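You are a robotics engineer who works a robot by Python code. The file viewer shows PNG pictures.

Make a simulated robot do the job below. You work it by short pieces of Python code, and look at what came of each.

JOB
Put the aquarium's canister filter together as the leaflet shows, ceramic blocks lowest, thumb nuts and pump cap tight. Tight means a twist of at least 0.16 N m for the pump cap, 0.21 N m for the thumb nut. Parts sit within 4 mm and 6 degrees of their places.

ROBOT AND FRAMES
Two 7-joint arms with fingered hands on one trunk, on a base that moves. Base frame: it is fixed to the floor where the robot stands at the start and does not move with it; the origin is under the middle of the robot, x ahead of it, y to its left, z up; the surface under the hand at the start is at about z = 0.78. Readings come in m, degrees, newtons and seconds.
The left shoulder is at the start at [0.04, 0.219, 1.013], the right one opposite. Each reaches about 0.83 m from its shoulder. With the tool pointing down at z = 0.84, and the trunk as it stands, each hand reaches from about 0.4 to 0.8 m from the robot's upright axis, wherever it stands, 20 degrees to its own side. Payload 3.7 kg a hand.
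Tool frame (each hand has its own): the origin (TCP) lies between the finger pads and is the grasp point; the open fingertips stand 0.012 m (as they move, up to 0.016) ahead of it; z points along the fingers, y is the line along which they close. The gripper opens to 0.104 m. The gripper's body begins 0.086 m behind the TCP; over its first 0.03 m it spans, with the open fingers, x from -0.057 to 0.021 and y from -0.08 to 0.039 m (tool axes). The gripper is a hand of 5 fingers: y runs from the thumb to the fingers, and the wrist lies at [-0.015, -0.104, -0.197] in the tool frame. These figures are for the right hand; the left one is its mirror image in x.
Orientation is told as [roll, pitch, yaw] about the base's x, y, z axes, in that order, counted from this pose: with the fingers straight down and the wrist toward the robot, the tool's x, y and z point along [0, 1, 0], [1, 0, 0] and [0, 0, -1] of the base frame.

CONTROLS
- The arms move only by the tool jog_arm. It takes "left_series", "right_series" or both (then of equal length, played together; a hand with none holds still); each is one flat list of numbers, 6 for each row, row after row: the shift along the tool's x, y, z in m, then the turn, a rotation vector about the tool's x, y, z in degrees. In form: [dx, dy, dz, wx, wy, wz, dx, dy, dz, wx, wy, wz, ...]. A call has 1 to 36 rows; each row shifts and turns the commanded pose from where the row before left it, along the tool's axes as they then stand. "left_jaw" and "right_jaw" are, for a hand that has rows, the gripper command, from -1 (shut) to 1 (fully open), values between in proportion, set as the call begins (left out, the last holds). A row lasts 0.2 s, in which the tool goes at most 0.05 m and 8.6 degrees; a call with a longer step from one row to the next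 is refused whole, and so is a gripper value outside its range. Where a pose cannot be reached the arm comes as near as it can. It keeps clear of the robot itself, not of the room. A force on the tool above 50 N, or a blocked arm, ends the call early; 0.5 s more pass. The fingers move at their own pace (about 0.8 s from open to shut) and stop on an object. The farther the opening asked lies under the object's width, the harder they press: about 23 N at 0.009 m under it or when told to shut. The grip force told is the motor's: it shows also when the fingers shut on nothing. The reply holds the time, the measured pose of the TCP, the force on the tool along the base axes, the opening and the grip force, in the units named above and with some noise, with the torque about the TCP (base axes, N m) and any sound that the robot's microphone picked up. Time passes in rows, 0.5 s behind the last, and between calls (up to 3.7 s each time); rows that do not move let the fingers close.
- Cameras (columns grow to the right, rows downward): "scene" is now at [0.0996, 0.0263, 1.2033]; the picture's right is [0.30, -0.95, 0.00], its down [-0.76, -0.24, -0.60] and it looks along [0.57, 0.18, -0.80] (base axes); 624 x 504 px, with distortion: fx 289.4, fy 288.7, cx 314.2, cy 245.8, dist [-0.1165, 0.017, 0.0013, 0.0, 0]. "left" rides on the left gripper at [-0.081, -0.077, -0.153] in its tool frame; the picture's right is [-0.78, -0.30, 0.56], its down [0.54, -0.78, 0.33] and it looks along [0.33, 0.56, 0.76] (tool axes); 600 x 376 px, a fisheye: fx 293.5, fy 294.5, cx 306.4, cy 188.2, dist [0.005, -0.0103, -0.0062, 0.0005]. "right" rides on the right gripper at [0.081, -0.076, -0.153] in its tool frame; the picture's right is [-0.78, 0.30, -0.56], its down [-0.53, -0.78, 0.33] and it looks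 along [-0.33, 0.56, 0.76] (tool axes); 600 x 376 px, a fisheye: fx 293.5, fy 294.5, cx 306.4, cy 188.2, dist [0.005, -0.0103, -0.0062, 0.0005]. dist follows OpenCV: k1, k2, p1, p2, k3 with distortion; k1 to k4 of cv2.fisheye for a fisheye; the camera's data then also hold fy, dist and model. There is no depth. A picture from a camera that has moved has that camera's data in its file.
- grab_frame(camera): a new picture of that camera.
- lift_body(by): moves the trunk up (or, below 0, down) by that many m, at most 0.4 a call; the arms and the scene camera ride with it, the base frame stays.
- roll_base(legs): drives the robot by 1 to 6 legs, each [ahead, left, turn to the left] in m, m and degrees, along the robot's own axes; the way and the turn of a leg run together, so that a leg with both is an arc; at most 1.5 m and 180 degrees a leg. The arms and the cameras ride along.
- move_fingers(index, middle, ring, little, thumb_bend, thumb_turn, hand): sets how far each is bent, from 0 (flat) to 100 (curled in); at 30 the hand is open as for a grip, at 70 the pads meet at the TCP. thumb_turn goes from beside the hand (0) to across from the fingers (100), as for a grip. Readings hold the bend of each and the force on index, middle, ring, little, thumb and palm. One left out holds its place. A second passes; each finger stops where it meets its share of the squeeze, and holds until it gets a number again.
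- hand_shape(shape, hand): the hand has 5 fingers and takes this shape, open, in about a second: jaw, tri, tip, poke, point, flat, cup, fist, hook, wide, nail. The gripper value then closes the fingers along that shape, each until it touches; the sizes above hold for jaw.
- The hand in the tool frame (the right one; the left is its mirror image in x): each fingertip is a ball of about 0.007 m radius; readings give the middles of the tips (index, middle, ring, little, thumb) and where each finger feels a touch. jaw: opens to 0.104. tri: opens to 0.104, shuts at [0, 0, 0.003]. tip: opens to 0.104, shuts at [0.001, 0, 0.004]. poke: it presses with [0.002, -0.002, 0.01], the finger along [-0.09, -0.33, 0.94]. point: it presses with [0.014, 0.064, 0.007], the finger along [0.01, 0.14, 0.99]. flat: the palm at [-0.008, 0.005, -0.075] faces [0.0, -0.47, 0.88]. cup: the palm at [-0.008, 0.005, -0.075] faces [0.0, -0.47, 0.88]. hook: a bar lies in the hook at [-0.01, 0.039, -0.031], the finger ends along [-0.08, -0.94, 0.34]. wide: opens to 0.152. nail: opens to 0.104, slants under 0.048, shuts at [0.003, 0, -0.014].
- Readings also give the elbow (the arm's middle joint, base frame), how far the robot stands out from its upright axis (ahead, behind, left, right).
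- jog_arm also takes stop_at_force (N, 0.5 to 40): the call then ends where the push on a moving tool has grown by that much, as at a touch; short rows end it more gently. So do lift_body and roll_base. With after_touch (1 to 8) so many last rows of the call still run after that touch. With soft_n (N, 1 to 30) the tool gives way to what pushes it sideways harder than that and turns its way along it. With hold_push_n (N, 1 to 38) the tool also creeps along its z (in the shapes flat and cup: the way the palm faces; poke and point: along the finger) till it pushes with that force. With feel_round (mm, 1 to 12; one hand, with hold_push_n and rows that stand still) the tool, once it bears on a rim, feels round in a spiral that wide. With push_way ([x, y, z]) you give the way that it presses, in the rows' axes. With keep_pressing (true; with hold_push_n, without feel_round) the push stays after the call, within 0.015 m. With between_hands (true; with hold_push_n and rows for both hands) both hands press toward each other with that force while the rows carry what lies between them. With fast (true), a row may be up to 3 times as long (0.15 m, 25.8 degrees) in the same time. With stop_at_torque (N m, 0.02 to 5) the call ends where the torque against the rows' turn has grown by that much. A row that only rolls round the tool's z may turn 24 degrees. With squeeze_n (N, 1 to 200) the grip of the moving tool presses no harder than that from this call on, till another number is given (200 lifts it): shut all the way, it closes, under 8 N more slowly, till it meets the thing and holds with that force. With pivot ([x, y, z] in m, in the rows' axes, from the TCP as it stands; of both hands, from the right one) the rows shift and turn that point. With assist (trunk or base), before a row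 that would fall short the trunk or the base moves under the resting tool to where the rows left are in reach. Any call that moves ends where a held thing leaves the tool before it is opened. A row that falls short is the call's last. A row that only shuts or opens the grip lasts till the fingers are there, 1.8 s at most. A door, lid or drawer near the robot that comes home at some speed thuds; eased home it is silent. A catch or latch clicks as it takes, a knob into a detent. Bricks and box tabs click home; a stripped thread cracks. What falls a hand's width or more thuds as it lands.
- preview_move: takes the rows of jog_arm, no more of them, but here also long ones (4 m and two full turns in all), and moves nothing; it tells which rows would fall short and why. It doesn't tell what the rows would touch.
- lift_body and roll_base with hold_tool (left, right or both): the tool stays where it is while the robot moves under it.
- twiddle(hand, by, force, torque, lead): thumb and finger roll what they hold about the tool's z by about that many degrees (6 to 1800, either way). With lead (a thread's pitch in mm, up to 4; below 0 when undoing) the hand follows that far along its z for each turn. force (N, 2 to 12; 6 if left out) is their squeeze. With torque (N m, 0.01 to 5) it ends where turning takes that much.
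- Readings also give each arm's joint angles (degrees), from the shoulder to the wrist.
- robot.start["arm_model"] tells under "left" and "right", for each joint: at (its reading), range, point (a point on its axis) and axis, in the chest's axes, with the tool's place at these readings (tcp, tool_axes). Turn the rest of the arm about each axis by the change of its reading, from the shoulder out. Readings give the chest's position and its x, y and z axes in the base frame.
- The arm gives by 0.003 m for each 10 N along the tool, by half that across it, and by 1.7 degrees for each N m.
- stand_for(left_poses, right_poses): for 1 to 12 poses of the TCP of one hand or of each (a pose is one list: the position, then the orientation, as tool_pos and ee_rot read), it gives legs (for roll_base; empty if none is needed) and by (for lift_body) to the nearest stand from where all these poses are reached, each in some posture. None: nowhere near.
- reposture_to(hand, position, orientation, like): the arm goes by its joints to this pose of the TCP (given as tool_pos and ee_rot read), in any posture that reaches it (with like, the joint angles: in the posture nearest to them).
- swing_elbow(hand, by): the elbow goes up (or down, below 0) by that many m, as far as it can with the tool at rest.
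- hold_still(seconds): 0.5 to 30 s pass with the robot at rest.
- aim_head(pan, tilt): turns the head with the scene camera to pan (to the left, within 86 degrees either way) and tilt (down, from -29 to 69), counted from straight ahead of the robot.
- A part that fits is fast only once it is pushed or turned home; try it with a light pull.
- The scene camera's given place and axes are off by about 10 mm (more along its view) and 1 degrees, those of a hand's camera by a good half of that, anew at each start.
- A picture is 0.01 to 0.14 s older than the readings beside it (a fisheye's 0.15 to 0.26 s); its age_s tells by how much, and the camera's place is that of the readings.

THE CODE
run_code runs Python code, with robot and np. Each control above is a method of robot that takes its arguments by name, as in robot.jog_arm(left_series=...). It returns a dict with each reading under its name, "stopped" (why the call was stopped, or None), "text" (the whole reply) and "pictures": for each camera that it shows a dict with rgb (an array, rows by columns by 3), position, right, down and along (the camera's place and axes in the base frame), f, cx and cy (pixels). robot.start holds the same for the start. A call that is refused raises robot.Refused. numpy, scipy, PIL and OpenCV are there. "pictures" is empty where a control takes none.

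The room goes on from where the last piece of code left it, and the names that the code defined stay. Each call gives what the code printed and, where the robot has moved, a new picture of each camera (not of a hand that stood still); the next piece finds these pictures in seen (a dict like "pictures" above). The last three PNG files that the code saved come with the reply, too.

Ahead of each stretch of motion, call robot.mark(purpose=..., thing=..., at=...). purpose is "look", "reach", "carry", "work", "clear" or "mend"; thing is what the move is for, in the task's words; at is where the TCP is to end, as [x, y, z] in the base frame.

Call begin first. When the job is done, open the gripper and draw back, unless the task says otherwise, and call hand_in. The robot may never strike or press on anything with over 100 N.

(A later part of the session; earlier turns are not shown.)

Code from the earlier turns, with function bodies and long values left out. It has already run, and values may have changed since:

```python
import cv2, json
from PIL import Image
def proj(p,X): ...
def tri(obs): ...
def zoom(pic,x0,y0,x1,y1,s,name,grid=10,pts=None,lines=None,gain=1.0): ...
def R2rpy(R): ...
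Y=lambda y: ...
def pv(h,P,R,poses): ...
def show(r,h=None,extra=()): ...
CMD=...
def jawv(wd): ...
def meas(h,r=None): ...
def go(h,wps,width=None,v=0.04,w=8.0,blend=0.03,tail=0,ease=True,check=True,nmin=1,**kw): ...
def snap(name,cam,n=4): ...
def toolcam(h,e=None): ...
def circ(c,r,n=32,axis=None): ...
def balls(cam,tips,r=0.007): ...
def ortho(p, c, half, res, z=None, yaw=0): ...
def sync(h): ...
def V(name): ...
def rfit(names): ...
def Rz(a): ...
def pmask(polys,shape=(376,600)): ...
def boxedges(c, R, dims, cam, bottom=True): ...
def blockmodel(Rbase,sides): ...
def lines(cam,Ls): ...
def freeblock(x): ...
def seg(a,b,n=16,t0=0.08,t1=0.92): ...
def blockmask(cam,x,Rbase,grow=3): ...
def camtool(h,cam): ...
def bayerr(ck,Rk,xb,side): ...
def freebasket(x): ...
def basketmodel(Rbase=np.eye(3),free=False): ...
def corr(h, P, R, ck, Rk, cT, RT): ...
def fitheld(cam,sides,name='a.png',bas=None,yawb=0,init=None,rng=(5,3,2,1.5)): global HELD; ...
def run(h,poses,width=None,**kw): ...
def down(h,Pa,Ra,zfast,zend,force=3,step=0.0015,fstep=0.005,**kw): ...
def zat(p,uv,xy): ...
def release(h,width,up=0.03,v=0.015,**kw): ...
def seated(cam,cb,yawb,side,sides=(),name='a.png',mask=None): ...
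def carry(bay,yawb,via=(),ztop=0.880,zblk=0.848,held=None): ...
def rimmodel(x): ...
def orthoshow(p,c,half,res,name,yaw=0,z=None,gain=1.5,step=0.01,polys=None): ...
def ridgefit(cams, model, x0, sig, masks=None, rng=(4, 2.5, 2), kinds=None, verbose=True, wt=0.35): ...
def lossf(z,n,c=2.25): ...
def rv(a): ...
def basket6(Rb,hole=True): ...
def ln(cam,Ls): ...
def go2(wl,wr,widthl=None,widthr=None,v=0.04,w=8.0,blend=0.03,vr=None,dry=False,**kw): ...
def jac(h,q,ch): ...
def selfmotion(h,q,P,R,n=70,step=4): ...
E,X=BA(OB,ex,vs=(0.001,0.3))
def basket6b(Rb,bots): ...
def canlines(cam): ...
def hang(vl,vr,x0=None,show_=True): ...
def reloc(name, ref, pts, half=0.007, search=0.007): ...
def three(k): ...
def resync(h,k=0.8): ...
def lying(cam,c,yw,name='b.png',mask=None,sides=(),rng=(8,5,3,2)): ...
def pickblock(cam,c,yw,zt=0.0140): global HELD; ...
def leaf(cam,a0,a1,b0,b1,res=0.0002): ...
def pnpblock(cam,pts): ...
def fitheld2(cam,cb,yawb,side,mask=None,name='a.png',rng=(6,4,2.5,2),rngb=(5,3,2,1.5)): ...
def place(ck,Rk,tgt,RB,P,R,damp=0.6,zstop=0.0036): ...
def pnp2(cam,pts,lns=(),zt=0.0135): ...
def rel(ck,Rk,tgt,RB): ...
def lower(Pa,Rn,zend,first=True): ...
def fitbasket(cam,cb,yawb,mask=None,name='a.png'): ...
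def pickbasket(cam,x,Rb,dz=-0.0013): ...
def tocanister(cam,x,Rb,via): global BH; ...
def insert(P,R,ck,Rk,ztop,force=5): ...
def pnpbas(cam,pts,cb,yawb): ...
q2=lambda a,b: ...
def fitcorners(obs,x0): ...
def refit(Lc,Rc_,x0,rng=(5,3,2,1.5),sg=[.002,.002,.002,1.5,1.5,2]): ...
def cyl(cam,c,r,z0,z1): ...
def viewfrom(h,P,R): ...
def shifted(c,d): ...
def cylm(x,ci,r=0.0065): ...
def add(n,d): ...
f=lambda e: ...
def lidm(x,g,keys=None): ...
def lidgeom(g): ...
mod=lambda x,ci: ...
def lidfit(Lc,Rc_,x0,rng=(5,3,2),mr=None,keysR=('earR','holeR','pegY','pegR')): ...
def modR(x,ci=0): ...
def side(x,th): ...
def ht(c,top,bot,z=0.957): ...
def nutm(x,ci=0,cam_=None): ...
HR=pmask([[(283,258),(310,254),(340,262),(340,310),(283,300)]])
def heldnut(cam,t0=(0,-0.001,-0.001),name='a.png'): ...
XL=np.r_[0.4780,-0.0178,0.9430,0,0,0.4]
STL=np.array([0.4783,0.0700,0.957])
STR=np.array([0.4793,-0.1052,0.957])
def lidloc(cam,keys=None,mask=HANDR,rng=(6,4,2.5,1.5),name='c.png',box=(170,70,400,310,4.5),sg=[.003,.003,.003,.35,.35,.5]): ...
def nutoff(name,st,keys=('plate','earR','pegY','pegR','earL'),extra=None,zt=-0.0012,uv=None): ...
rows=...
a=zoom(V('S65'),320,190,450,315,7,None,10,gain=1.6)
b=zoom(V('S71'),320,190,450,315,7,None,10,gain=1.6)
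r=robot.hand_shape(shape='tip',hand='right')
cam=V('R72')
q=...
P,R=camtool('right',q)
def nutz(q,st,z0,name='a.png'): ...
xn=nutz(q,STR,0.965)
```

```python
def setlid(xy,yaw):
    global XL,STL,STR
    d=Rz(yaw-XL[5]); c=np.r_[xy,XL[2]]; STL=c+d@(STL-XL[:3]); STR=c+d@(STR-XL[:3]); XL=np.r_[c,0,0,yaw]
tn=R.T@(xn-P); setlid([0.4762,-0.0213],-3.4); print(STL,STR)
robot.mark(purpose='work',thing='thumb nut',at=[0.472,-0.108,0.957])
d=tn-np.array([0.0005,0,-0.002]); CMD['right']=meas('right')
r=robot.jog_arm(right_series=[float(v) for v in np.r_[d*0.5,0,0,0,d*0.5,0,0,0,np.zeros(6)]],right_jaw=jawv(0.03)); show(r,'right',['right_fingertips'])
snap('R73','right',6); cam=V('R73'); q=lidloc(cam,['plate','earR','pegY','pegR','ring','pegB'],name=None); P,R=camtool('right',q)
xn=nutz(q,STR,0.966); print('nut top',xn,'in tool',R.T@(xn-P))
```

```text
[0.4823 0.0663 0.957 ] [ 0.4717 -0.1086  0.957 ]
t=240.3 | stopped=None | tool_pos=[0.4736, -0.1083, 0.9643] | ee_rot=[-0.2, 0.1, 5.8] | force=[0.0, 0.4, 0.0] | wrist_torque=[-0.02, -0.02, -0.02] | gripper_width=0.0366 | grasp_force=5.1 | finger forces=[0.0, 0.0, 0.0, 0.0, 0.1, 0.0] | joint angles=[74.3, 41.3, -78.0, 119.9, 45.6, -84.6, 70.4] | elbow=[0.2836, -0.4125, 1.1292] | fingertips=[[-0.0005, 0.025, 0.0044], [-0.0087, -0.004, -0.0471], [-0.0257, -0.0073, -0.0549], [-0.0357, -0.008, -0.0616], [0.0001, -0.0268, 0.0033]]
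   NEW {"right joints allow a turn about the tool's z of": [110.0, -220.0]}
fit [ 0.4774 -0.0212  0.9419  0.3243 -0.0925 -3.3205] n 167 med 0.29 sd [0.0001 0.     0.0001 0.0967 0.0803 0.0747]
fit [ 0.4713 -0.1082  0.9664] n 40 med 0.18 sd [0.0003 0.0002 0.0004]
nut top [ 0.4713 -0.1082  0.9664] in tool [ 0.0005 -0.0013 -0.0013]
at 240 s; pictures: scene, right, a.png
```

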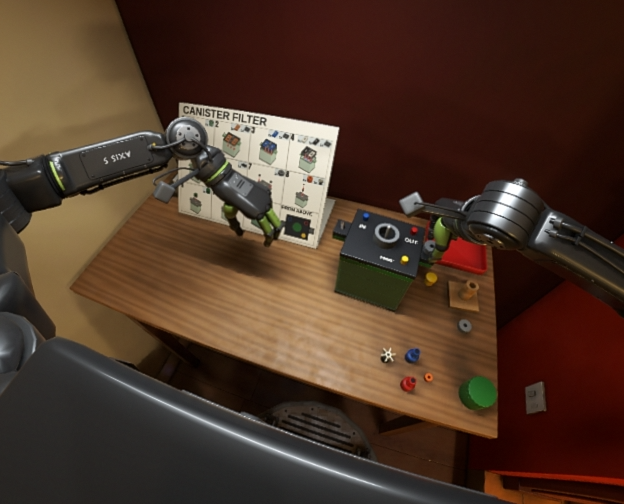

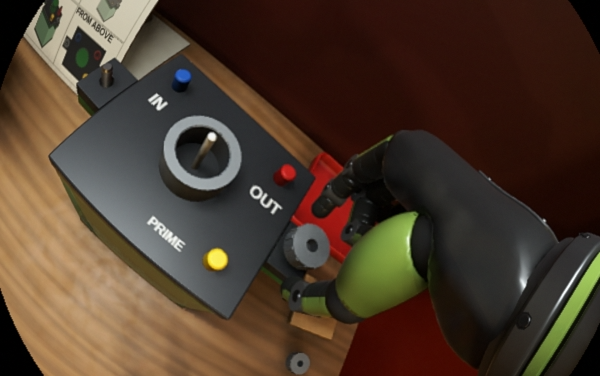

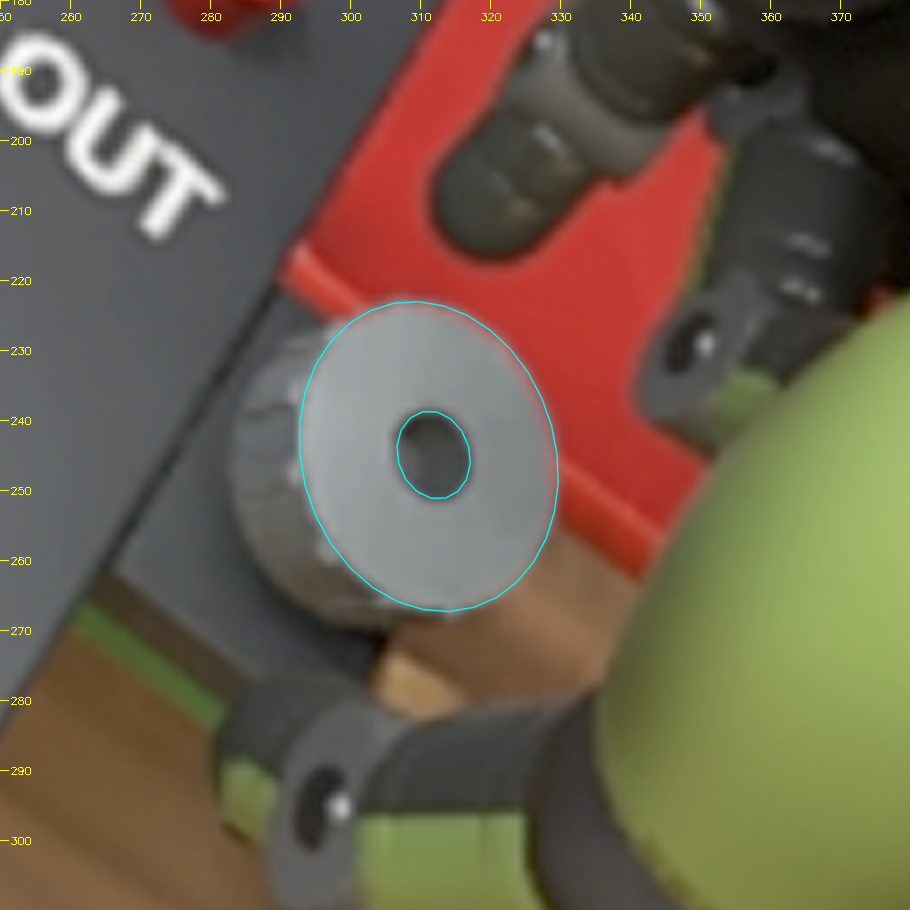

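```python
r=robot.twiddle(hand='right',by=360,force=6,torque=0.12,lead=1.25); show(r,'right',['right_fingertips']); print(r['text'][:400])
def nutcheck(k,st,z0,keys=('plate','earR','pegY','pegR','ring','pegB')):
    snap('R%s'%k,'right',6); cam=V('R%s'%k); q=lidloc(cam,list(keys),name=None); P,R=camtool('right',q)
    xn=nutz(q,st,z0); print('nut top',xn,'in tool',R.T@(xn-P),'TCP',P,R2rpy(R)); return xn,R.T@(xn-P)
xn,tn=nutcheck(74,STR,0.964); snap('L74','left',8); zoom(V('L74'),160,5,230,75,14,'b.png',10,gain=1.6)
```

```text
t=263.2 | stopped=None | tool_pos=[0.4728, -0.1094, 0.9621] | ee_rot=[-0.2, 0.1, 5.8] | force=[-0.5, -0.2, 0.7] | wrist_torque=[0.04, 0.02, -0.01] | gripper_width=0.0288 | grasp_force=0.0 | finger forces=[0.0, 0.0, 0.0, 0.0, 0.0, 0.1] | joint angles=[74.1, 41.3, -78.1, 119.9, 45.4, -84.5, 70.4] | elbow=[0.2827, -0.4114, 1.1321] | fingertips=[[0.008, 0.0203, 0.0051], [-0.0091, -0.0029, -0.0508], [-0.0255, -0.0061, -0.0591], [-0.0363, -0.0069, -0.0644], [-0.0075, -0.0233, 0.0029]]
   NEW {'left_mean force': [-0.16, -0.07, 0.09], 'right_mean force': [-0.75, -0.25, 0.1], 'fingers rolled': 362.0, 'strokes': 10}
t: 263.2
left_tool_pos: [0.4186, 0.2365, 0.9228]
left_ee_rot: [-0.3, -0.1, -90.1]
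left_force: [-0.1, -0.2, 0.3]
left_mean force: [-0.16, -0.07, 0.09]
left_wrist_torque: [0.03, 0.01, -0.01]
left_gripper_width: 0.05
left_grasp_force: 0.0
left_shape: tri
left_bend: [51.0, 51.0, 95.0, 96.0, 50.0, 100.0]
left_finger forces: [0.0, 0.0, 0.0, 0.0, 0.1, 0.0]
left_fingertips: [[-0.0085, 0.0321, 0.0037], [0.
fit [ 0.4759 -0.0208  0.942   0.5312 -0.1645 -3.2813] n 166 med 0.29 sd [0.0001 0.     0.0001 0.1135 0.0836 0.0822]
fit [ 0.4713 -0.1081  0.9648] n 40 med 0.14 sd [0.0003 0.0002 0.0004]
nut top [ 0.4713 -0.1081  0.9648] in tool [ 0.0007 -0.0012 -0.0013] TCP [ 0.4725 -0.1087  0.9635] [-0.7567  0.2806  5.7801]
at 263 s; pictures: scene, right, a.png, b.png
```

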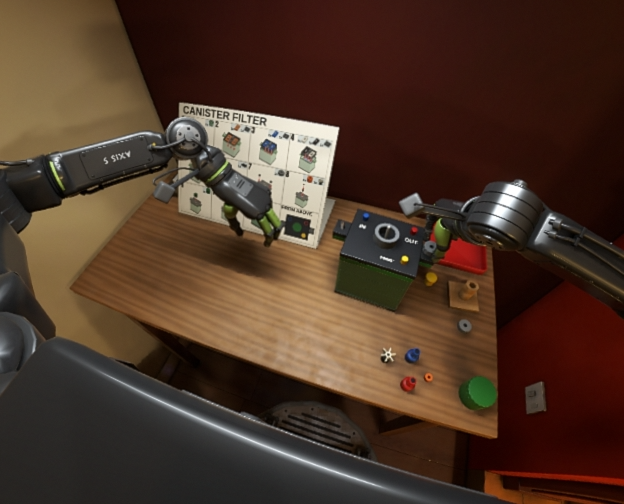

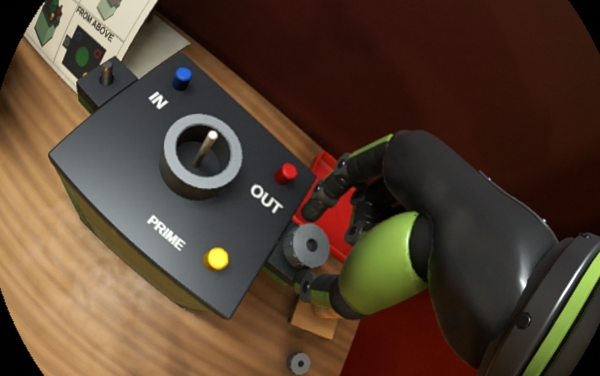

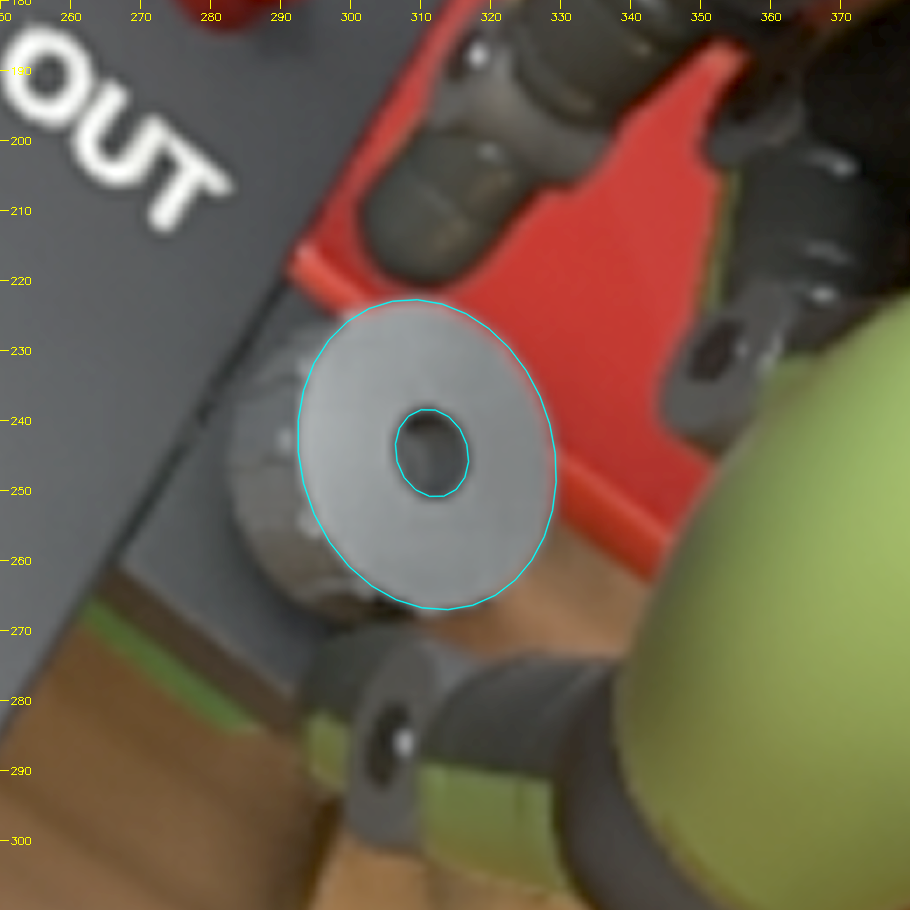

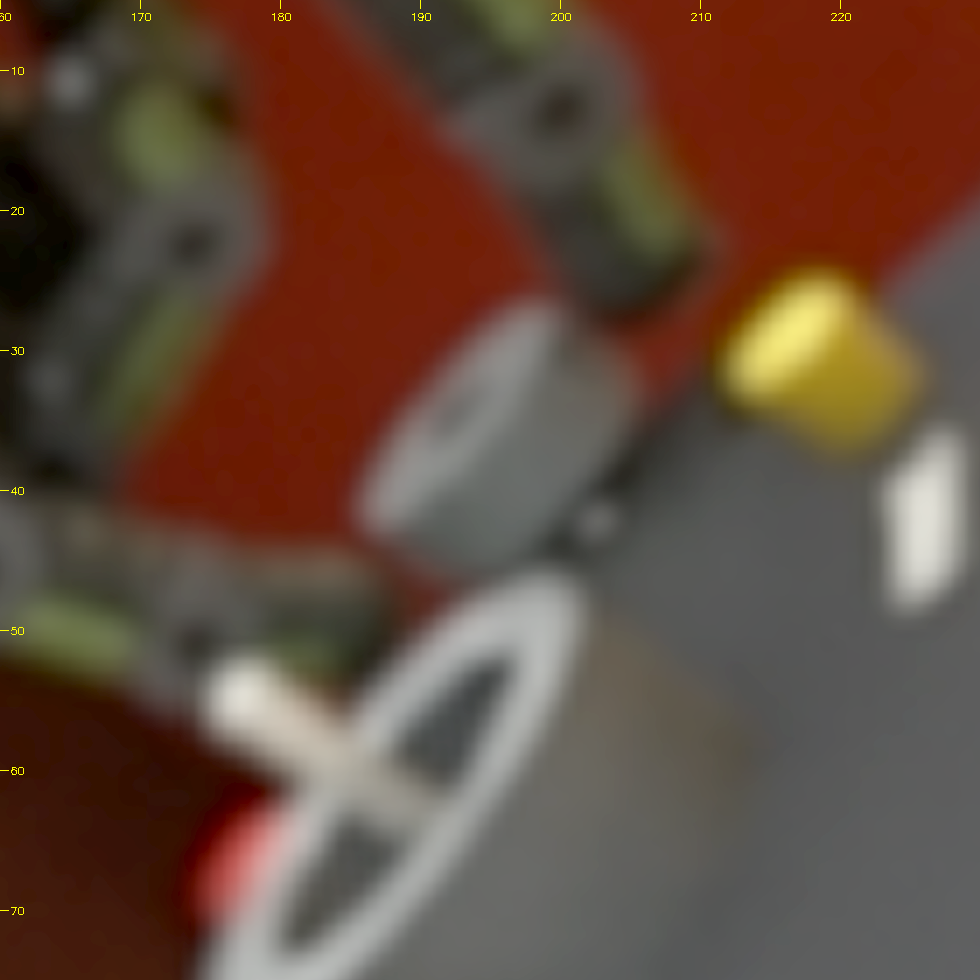

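```python
import time; t0=time.time()
r=robot.twiddle(hand='right',by=1080,force=6,torque=0.12,lead=1.25); show(r,'right'); print(time.time()-t0)
xn,tn=nutcheck(75,STR,0.961); snap('L75','left',8); zoom(V('L75'),160,5,230,75,14,'b.png',10,gain=1.6)
```

```text
t=304.6 | stopped=the twist at the wrist rose to the torque asked for | tool_pos=[0.4732, -0.1093, 0.9595] | ee_rot=[-0.2, 0.5, 21.2] | force=[-0.1, -0.4, -0.1] | wrist_torque=[0.0, 0.01, -0.03] | gripper_width=0.0287 | grasp_force=0.0 | finger forces=[0.0, 0.1, 0.0, 0.0, 0.0, 0.0] | joint angles=[70.8, 44.7, -73.8, 118.5, 50.8, -74.9, 51.5] | elbow=[0.2678, -0.4301, 1.1215]
   NEW {'left_mean force': [-0.08, -0.07, -0.12], 'right_mean force': [0.06, 0.37, -0.12], 'fingers rolled': 507.0, 'strokes': 13}
31.7235426902771
fit [ 0.4781 -0.022   0.9414  0.4589  0.0089 -3.7955] n 165 med 0.23 sd [0.0001 0.     0.0001 0.0845 0.0817 0.0582]
fit [ 0.471  -0.1086  0.9626] n 39 med 0.21 sd [0.0003 0.0001 0.0005]
nut top [ 0.471  -0.1086  0.9626] in tool [ 0.0012 -0.0012 -0.0011] TCP [ 0.4725 -0.1093  0.9615] [-0.7185  0.6975 21.4494]
at 305 s; pictures: scene, right, a.png, b.png
```

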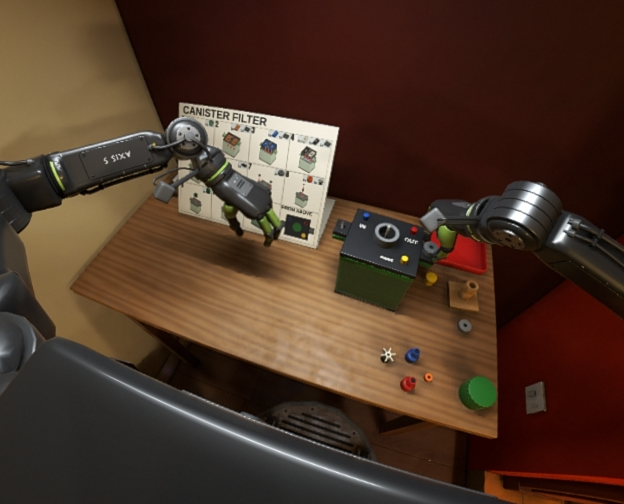

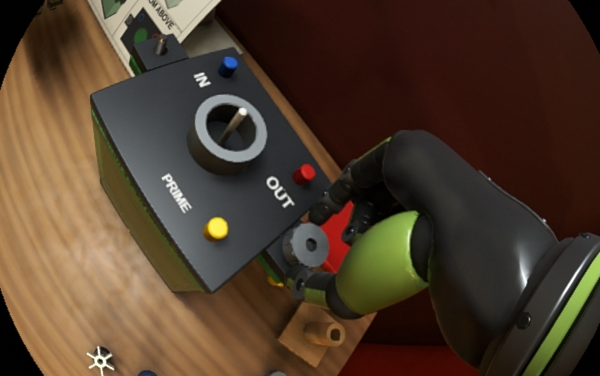

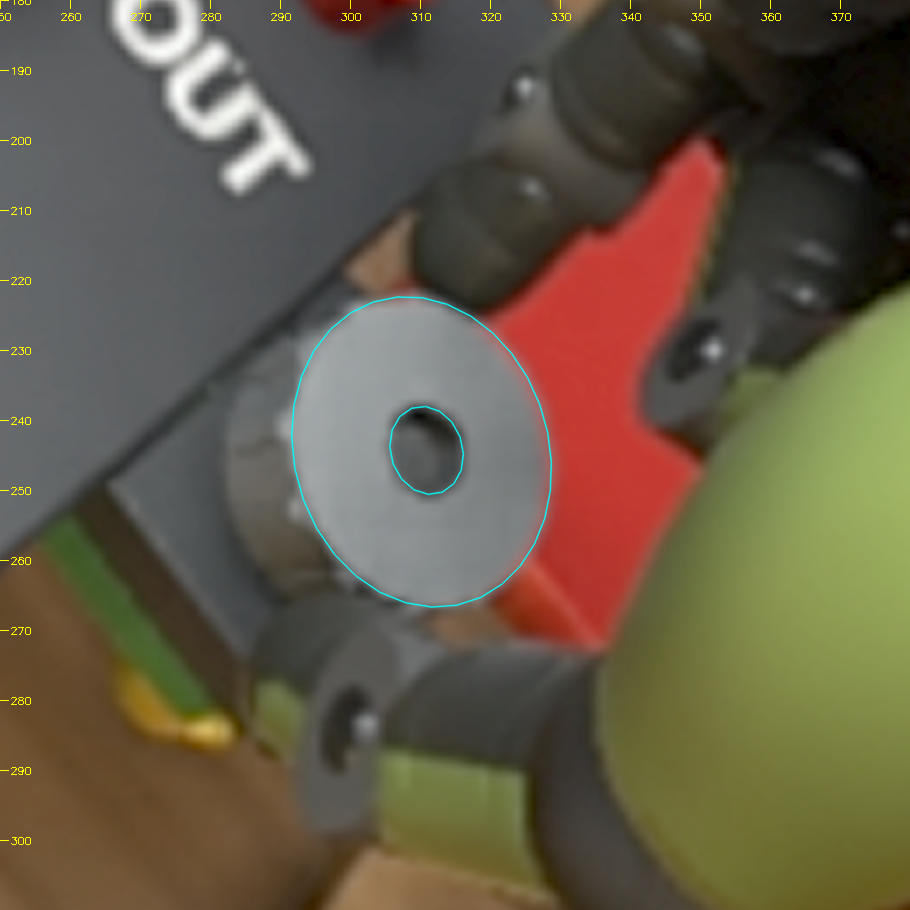

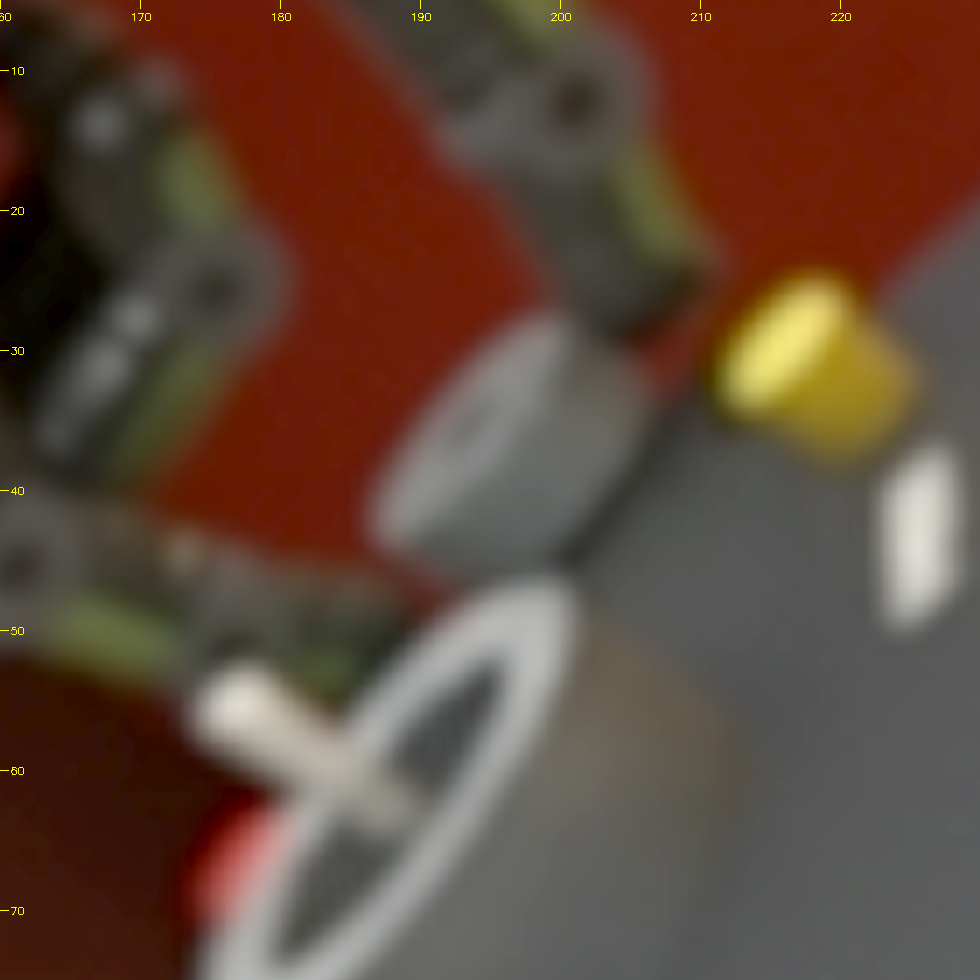

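```python
def planez(va,vb,c,half=0.02):
    out=[]
    for z in np.arange(0.774,0.792,0.001):
        a=ortho(V(va),[c[0],c[1],z],half,0.0005).astype(np.float32).mean(2); b=ortho(V(vb),[c[0],c[1],z],half,0.0005).astype(np.float32).mean(2)
        hp=lambda i:cv2.GaussianBlur(i,(0,0),2.5)-cv2.GaussianBlur(i,(0,0),12)
        out.append((round(float(np.corrcoef(hp(a).ravel(),hp(b).ravel())[0,1]),3),round(z,3)))
    return max(out)
for va,vb in(('L49','R58'),('L51','R52'),('L50','R51')):
    print(va,vb,[planez(va,vb,c) for c in((0.37,-0.2),(0.37,-0.25),(0.37,-0.15),(0.40,-0.29))])
print('nut2',tri([(V('L49'),(353.3,113.8)),(V('R58'),(215.6,295.4))]))
ims=[]
for v,s_ in(('L49',16),('L71',16),('R65',10),('R66',10)):
    u=proj(V(v),X['nut2']); h=320/s_; ims.append(zoom(V(v),u[0]-h,u[1]-h,u[0]+h+.01,u[1]+h+.01,s_,None,10,gain=1.6)[:640,:640])
Image.fromarray(np.vstack([np.hstack(ims[:2]),np.hstack(ims[2:])])).save('a.png')
zoom(V('R55'),170,0,400,170,5.5,'b.png',20,gain=1.0)
```

```text
L49 R58 [(0.845, np.float64(0.78)), (0.901, np.float64(0.777)), (0.836, np.float64(0.779)), (0.789, np.float64(0.788))]
L51 R52 [(0.786, np.float64(0.774)), (0.842, np.float64(0.774)), (0.839, np.float64(0.774)), (0.823, np.float64(0.788))]
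L50 R51 [(0.802, np.float64(0.774)), (0.872, np.float64(0.774)), (0.843, np.float64(0.774)), (0.879, np.float64(0.789))]
nut2 (array([ 0.4175, -0.247 ,  0.7948]), [array([ 0., -0.]), array([ 0., -0.])])
at 305 s; pictures: a.png, b.png
```

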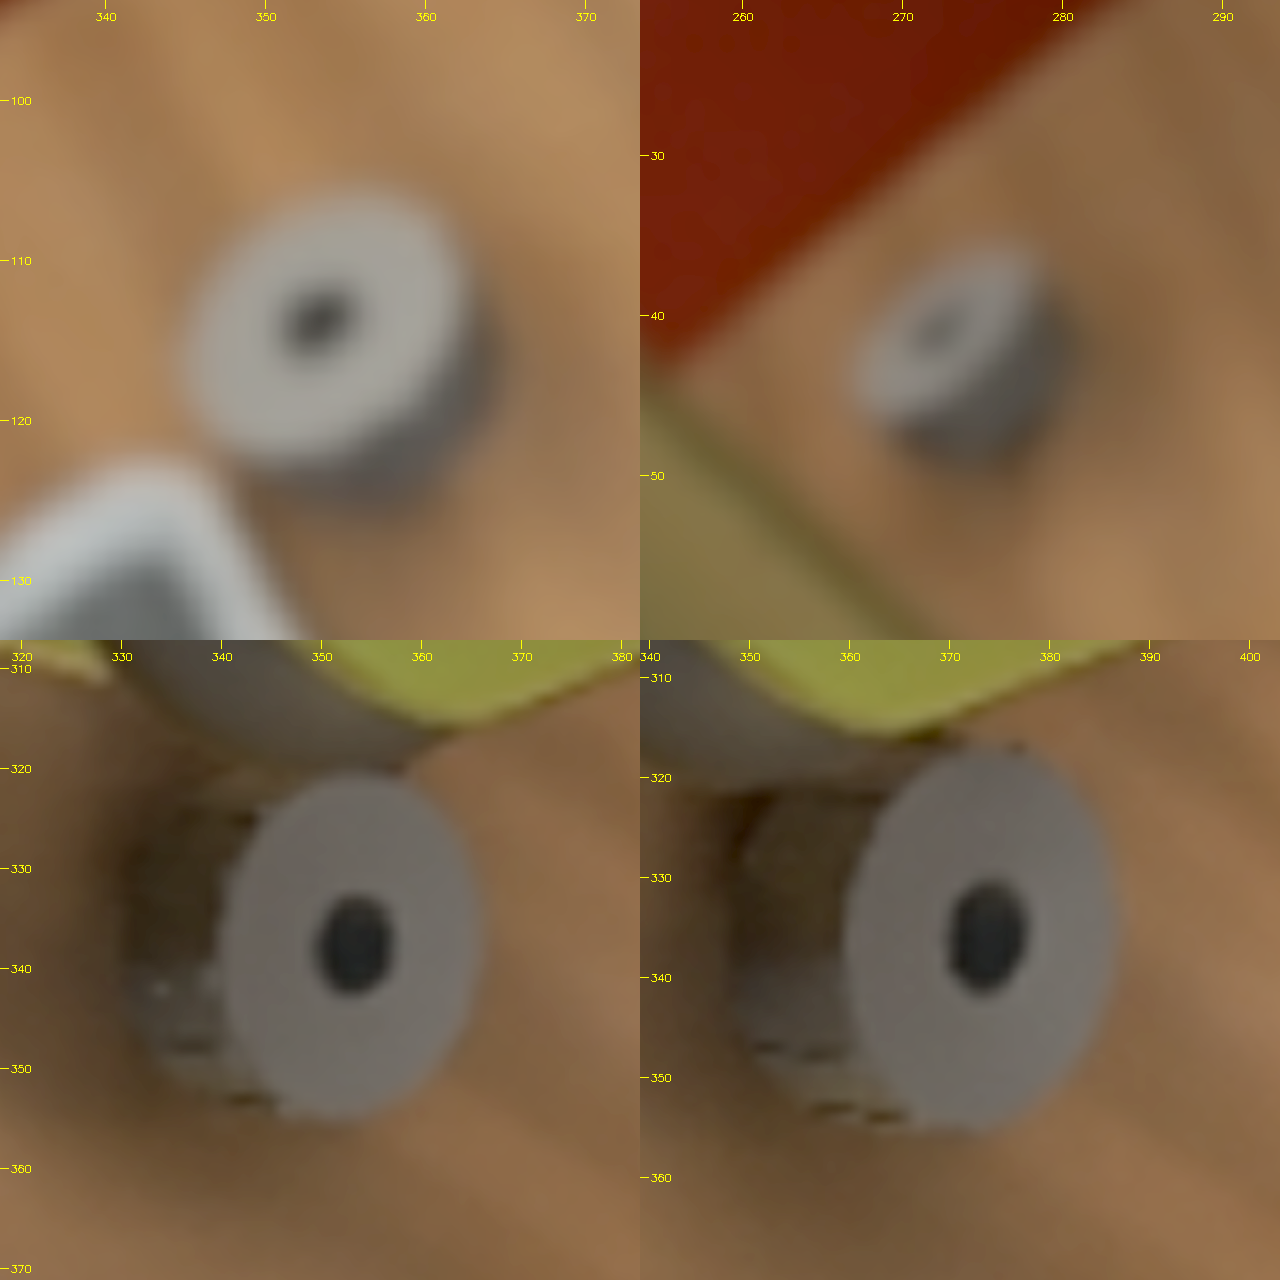

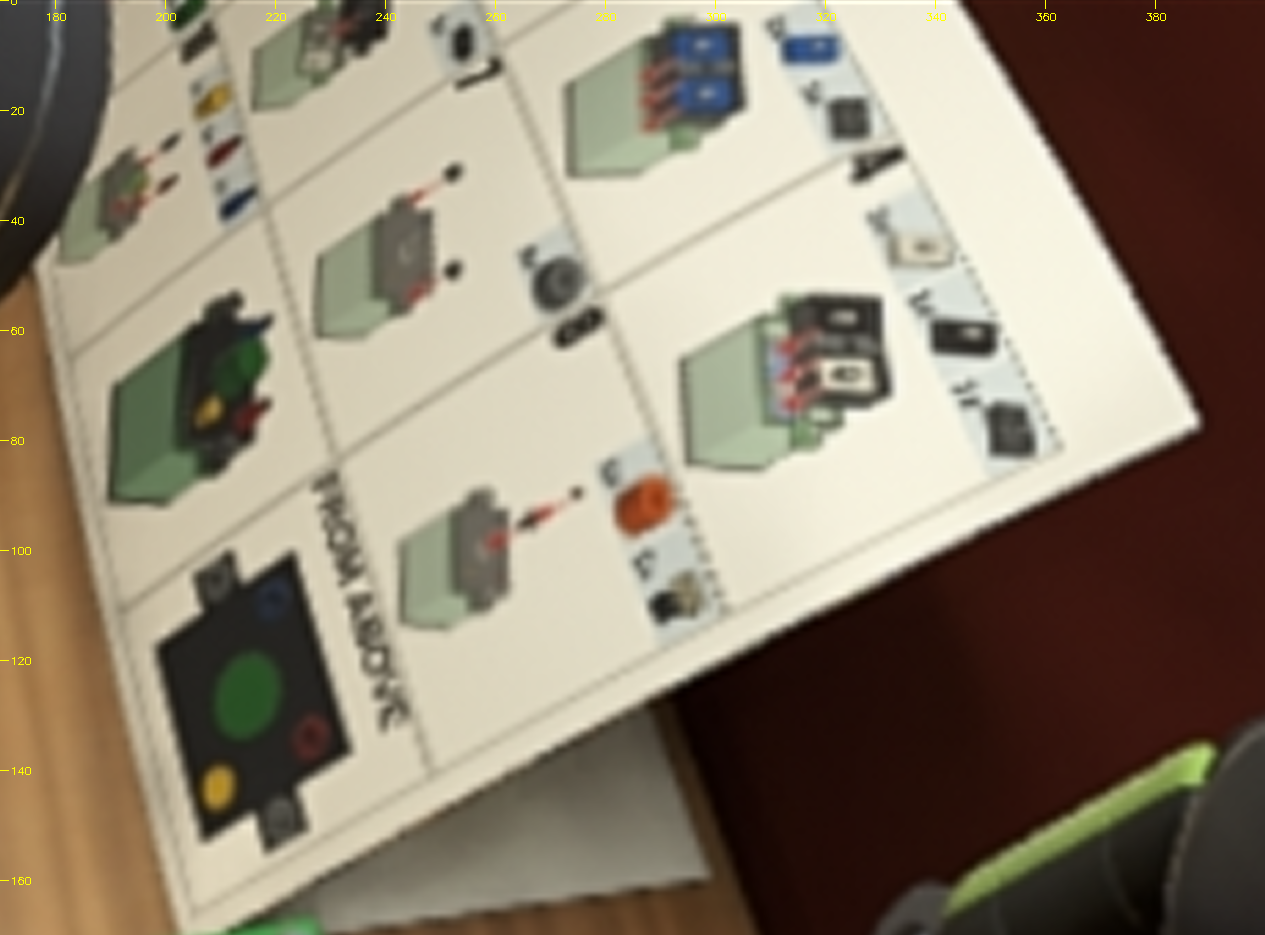

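```python
r=robot.twiddle(hand='right',by=60,force=12,torque=0.30,lead=1.25); show(r,'right'); print([l for l in r['text'].split('\n') if not l.startswith(('left','right_'))])
xn,tn=nutcheck(76,STR,0.962); snap('L76','left',8)
a=zoom(V('L75'),150,0,350,170,4.5,None,20,gain=1.6); b=zoom(V('L76'),150,0,350,170,4.5,None,20,gain=1.6); Image.fromarray(np.hstack([a,b])).save('b.png')
```

```text
t=322.7 | stopped=the twist at the wrist rose to the torque asked for | tool_pos=[0.4743, -0.1107, 0.9579] | ee_rot=[0.0, 0.6, 20.1] | force=[0.0, 0.0, 0.3] | wrist_torque=[0.02, 0.0, 0.0] | gripper_width=0.0444 | grasp_force=0.0 | finger forces=[0.0, 0.0, 0.1, 0.0, 0.1, 0.0] | joint angles=[69.6, 44.3, -72.7, 118.3, 50.1, -75.9, 52.0] | elbow=[0.2676, -0.4286, 1.1164]
   NEW {'fingers rolled': 30.0, 'strokes': 2}
['t: 322.7', 'trunk travel left (down, up): [-0.43, 0.041]', 'robot x, y, heading: [0.0029, -0.0013, -0.0]', 'stands out: [0.524, 0.322, 0.567, 0.496]', 'chest position: [0.0025, 0.0011, 1.1932]', 'chest axes: [[1.0, 0.0, -0.0022], [0.0, 1.0, -0.0006], [0.0022, 0.0006, 1.0]]', 'head pan, tilt: [17.3, 53.2]', 'fingers rolled: 30.0', 'strokes: 2', 'stopped: the twist at the wrist rose to the torque asked for']
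fit [ 0.4784 -0.0201  0.9423  0.6793 -0.1749 -4.3846] n 165 med 0.23 sd [0.0001 0.     0.0002 0.0861 0.0878 0.0609]
fit [ 0.4704 -0.1094  0.9621] n 39 med 0.24 sd [0.0003 0.0002 0.0005]
nut top [ 0.4704 -0.1094  0.9621] in tool [ 0.0012 -0.0025 -0.0019] TCP [ 0.4731 -0.1096  0.9602] [-0.6529  0.9224 21.074 ]
at 323 s; pictures: scene, right, a.png, b.png
```

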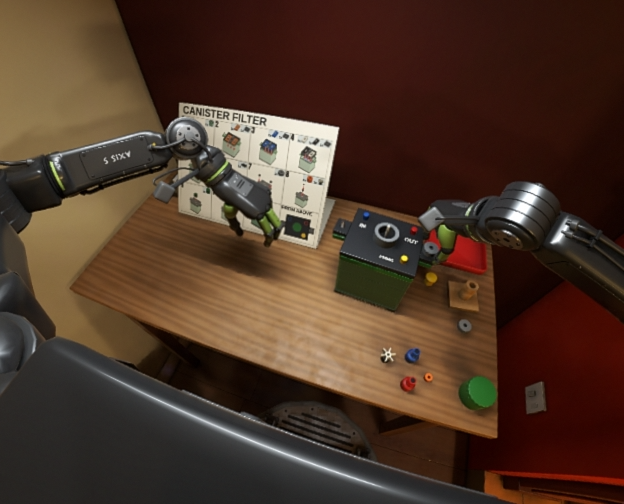

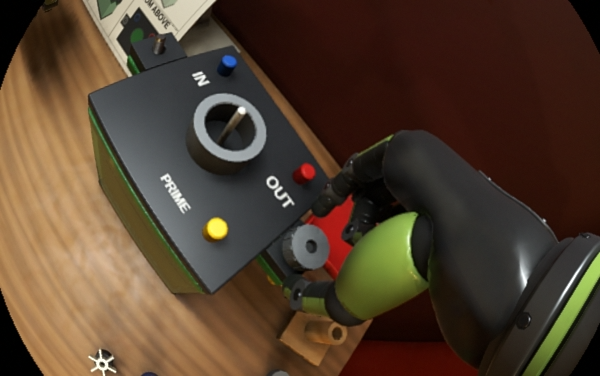

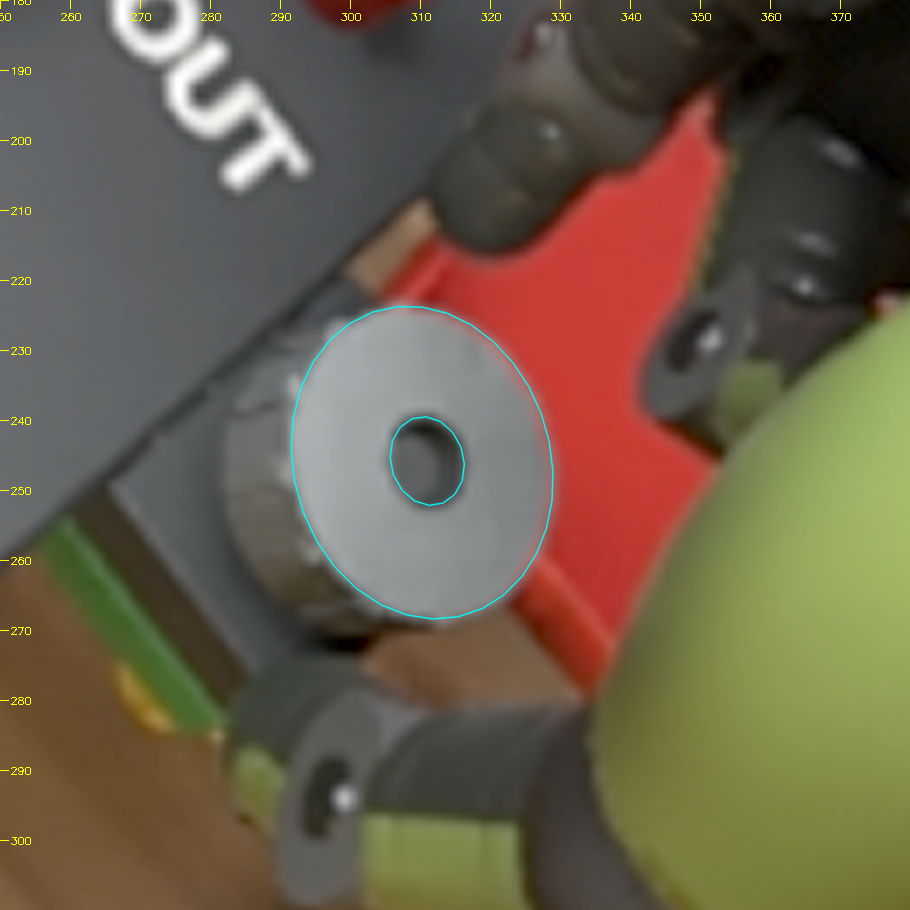

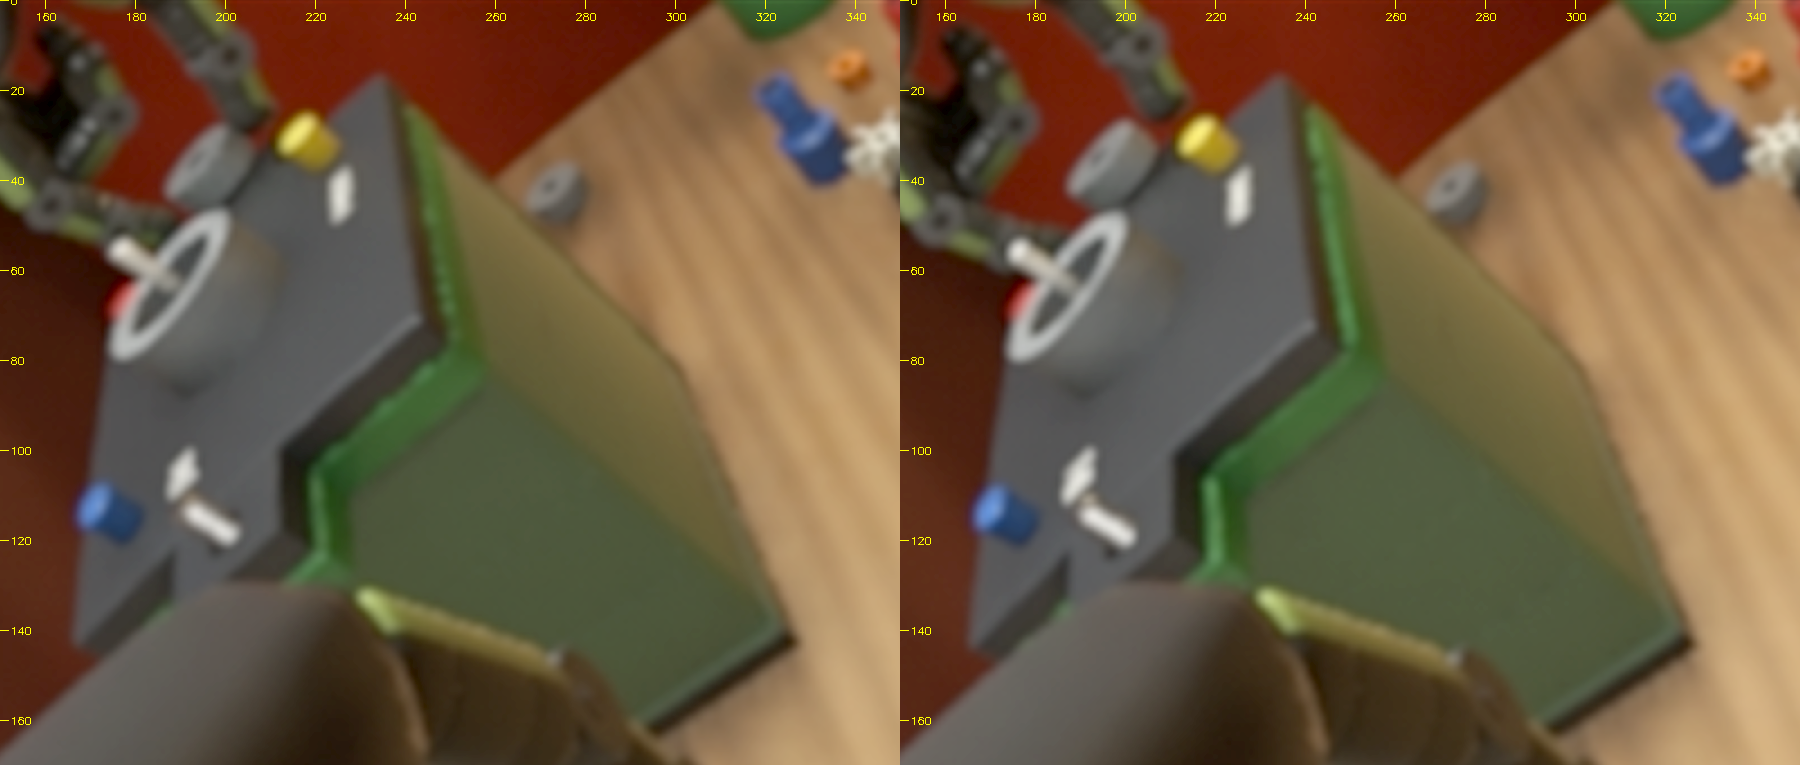

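```python
print(pv('right',*meas('right'),[(np.array([0.417,-0.245,0.80]),Y(45)),(np.array([0.44,-0.2,1.04]),Y(45)),(np.array([0.482,0.066,1.03]),Y(45)),(np.array([0.482,0.066,0.958]),Y(45)),(np.array([0.482,0.066,0.958]),Y(75)),(np.array([0.482,0.066,0.958]),Y(15))]))
CMD['right']=meas('right'); Pc,Rc=CMD['right']
robot.mark(purpose='reach',thing='thumb nut',at=[0.417,-0.245,0.795])
r=go('right',[(Pc+[0,0,0.04],Rc),(np.array([0.425,-0.235,0.99]),Y(35)),(np.array([0.4172,-0.2455,0.86]),Y(45)),(np.array([0.4172,-0.2455,0.818]),Y(45))],width=0.036,v=0.03,blend=0.03,tail=1)
snap('R77','right',6); cam=V('R77'); P,R=camtool('right',cam)
HR=pmask([[(283,270),(310,268),(340,270),(340,310),(283,305)]])
xn=ridgefit(cam,lambda x,ci:nutm(x)[:2],np.r_[X['nut2'],0.0141,0.004,0.0114],[.003,.003,.002,.00005,.0001,.003],HR,rng=(6,4,2,1.5)); print(R.T@(xn[:3]-P),xn[:3],r['right_fingertips'])
zoom(cam,240,180,360,310,8,'a.png',10,gain=1.5,lines=ln(cam,nutm(xn))+balls(toolcam('right'),np.array(r['right_fingertips'])[[0,4]]))
```

```text
every row is in reach
t=325.8 | stopped=None | tool_pos=[0.4188, -0.246, 0.8207] | ee_rot=[0.2, -0.2, 45.3] | force=[0.9, -0.3, -0.3] | wrist_torque=[0.01, -0.01, 0.02] | gripper_width=0.0373 | grasp_force=0.0 | finger forces=[0.0, 0.0, 0.0, 0.0, 0.0, 0.0] | joint angles=[50.2, 69.5, -77.4, 111.5, 69.3, -35.0, -2.2] | elbow=[0.1411, -0.5089, 1.1181]
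   NEW {"right joints allow a turn about the tool's z of": [150.0, -180.0]}
   meas-cmd mm [ 1.6 -0.5  2.7] deg [0.28 0.   0.3 ] rows 14
fit [ 0.419  -0.2448  0.7972  0.0141  0.0039  0.0114] n 44 med 0.08 sd [0.0006 0.0001 0.0009 0.     0.0001 0.003 ]
[-0.0019 -0.0004  0.0236] [ 0.419  -0.2448  0.7972] [[0.0005, 0.0249, 0.004], [-0.0088, -0.0028, -0.0469], [-0.0249, -0.0064, -0.0545], [-0.0369, -0.0082, -0.0616], [0.0, -0.026, 0.0039]]
at 326 s; pictures: scene, right, a.png
```

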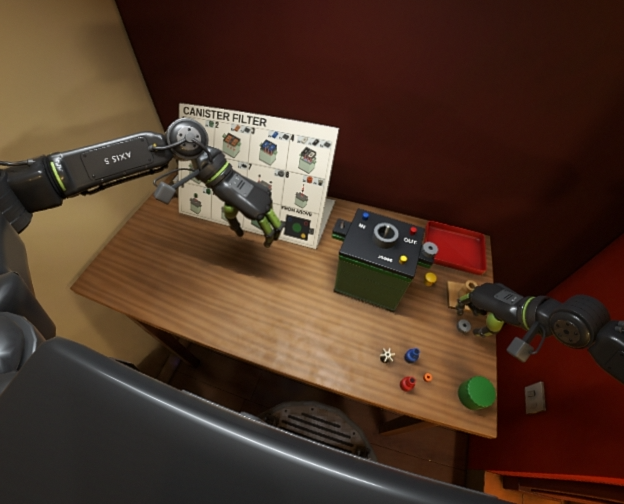

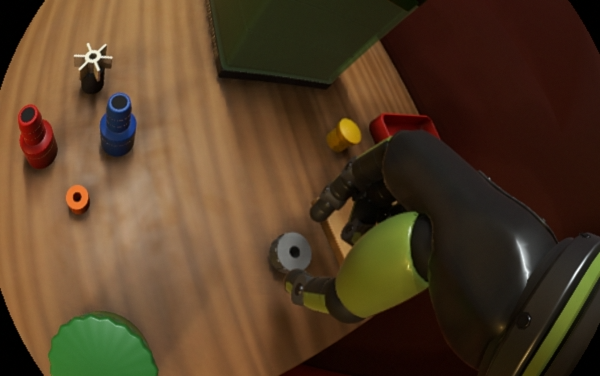

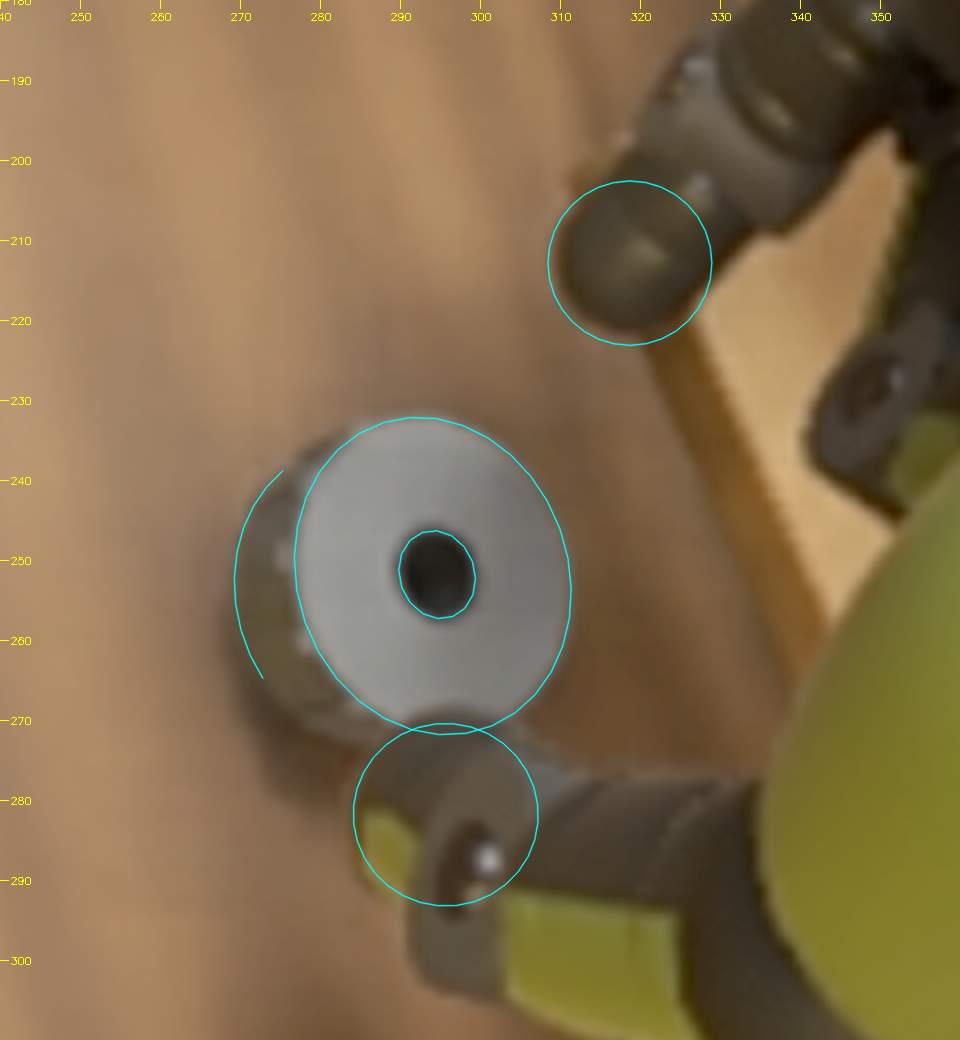

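```python
tn=R.T@(xn[:3]-P); Pc,Rc=CMD['right']; Pm=(meas('right')[0]+P)/2
Pn=(Pm+Pc)/2+R@(tn-np.array([0.0003,-0.0005,-0.0012])); Pn[2]=0.7952; print(Pn)
poses=[(np.r_[Pn[:2],Pn[2]+d],Rc) for d in(0.018,0.013,0.008,0.005,0.003,0.0015,0)]
r=run('right',poses,stop_at_force=2.5)
if r['stopped']: CMD['right']=(np.r_[Pn[:2],r['right_tool_pos'][2]-0.001],Rc)
snap('R78','right',6); cam=V('R78'); HR=pmask([[(283,270),(310,268),(340,270),(340,310),(283,305)]]); tN=heldnut(cam)
```

```text
[ 0.4194 -0.2464  0.7952]
t=328.7 | stopped=None | tool_pos=[0.4198, -0.2462, 0.7965] | ee_rot=[0.2, -0.1, 45.3] | force=[0.0, 0.1, -0.3] | wrist_torque=[-0.01, 0.0, 0.0] | gripper_width=0.0373 | grasp_force=0.0 | finger forces=[0.0, 0.0, 0.0, 0.0, 0.1, 0.1] | joint angles=[48.1, 67.7, -78.2, 108.3, 68.3, -32.3, -3.5] | elbow=[0.1433, -0.5045, 1.1051]
   NEW {"right joints allow a turn about the tool's z of": [160.0, -180.0]}
   meas-end mm [0.4 0.2 1.3] deg [0.21 0.07 0.3 ] rows 7
fit [ 0.4195 -0.2464  0.7981  0.0167  0.0137] n 50 med 0.15 sd [0.0005 0.0001 0.0007 0.012  0.0117]
nut in tool [ 0.0012 -0.0008 -0.0008] tilt [1.  0.8]
at 329 s; pictures: scene, right, a.png
```

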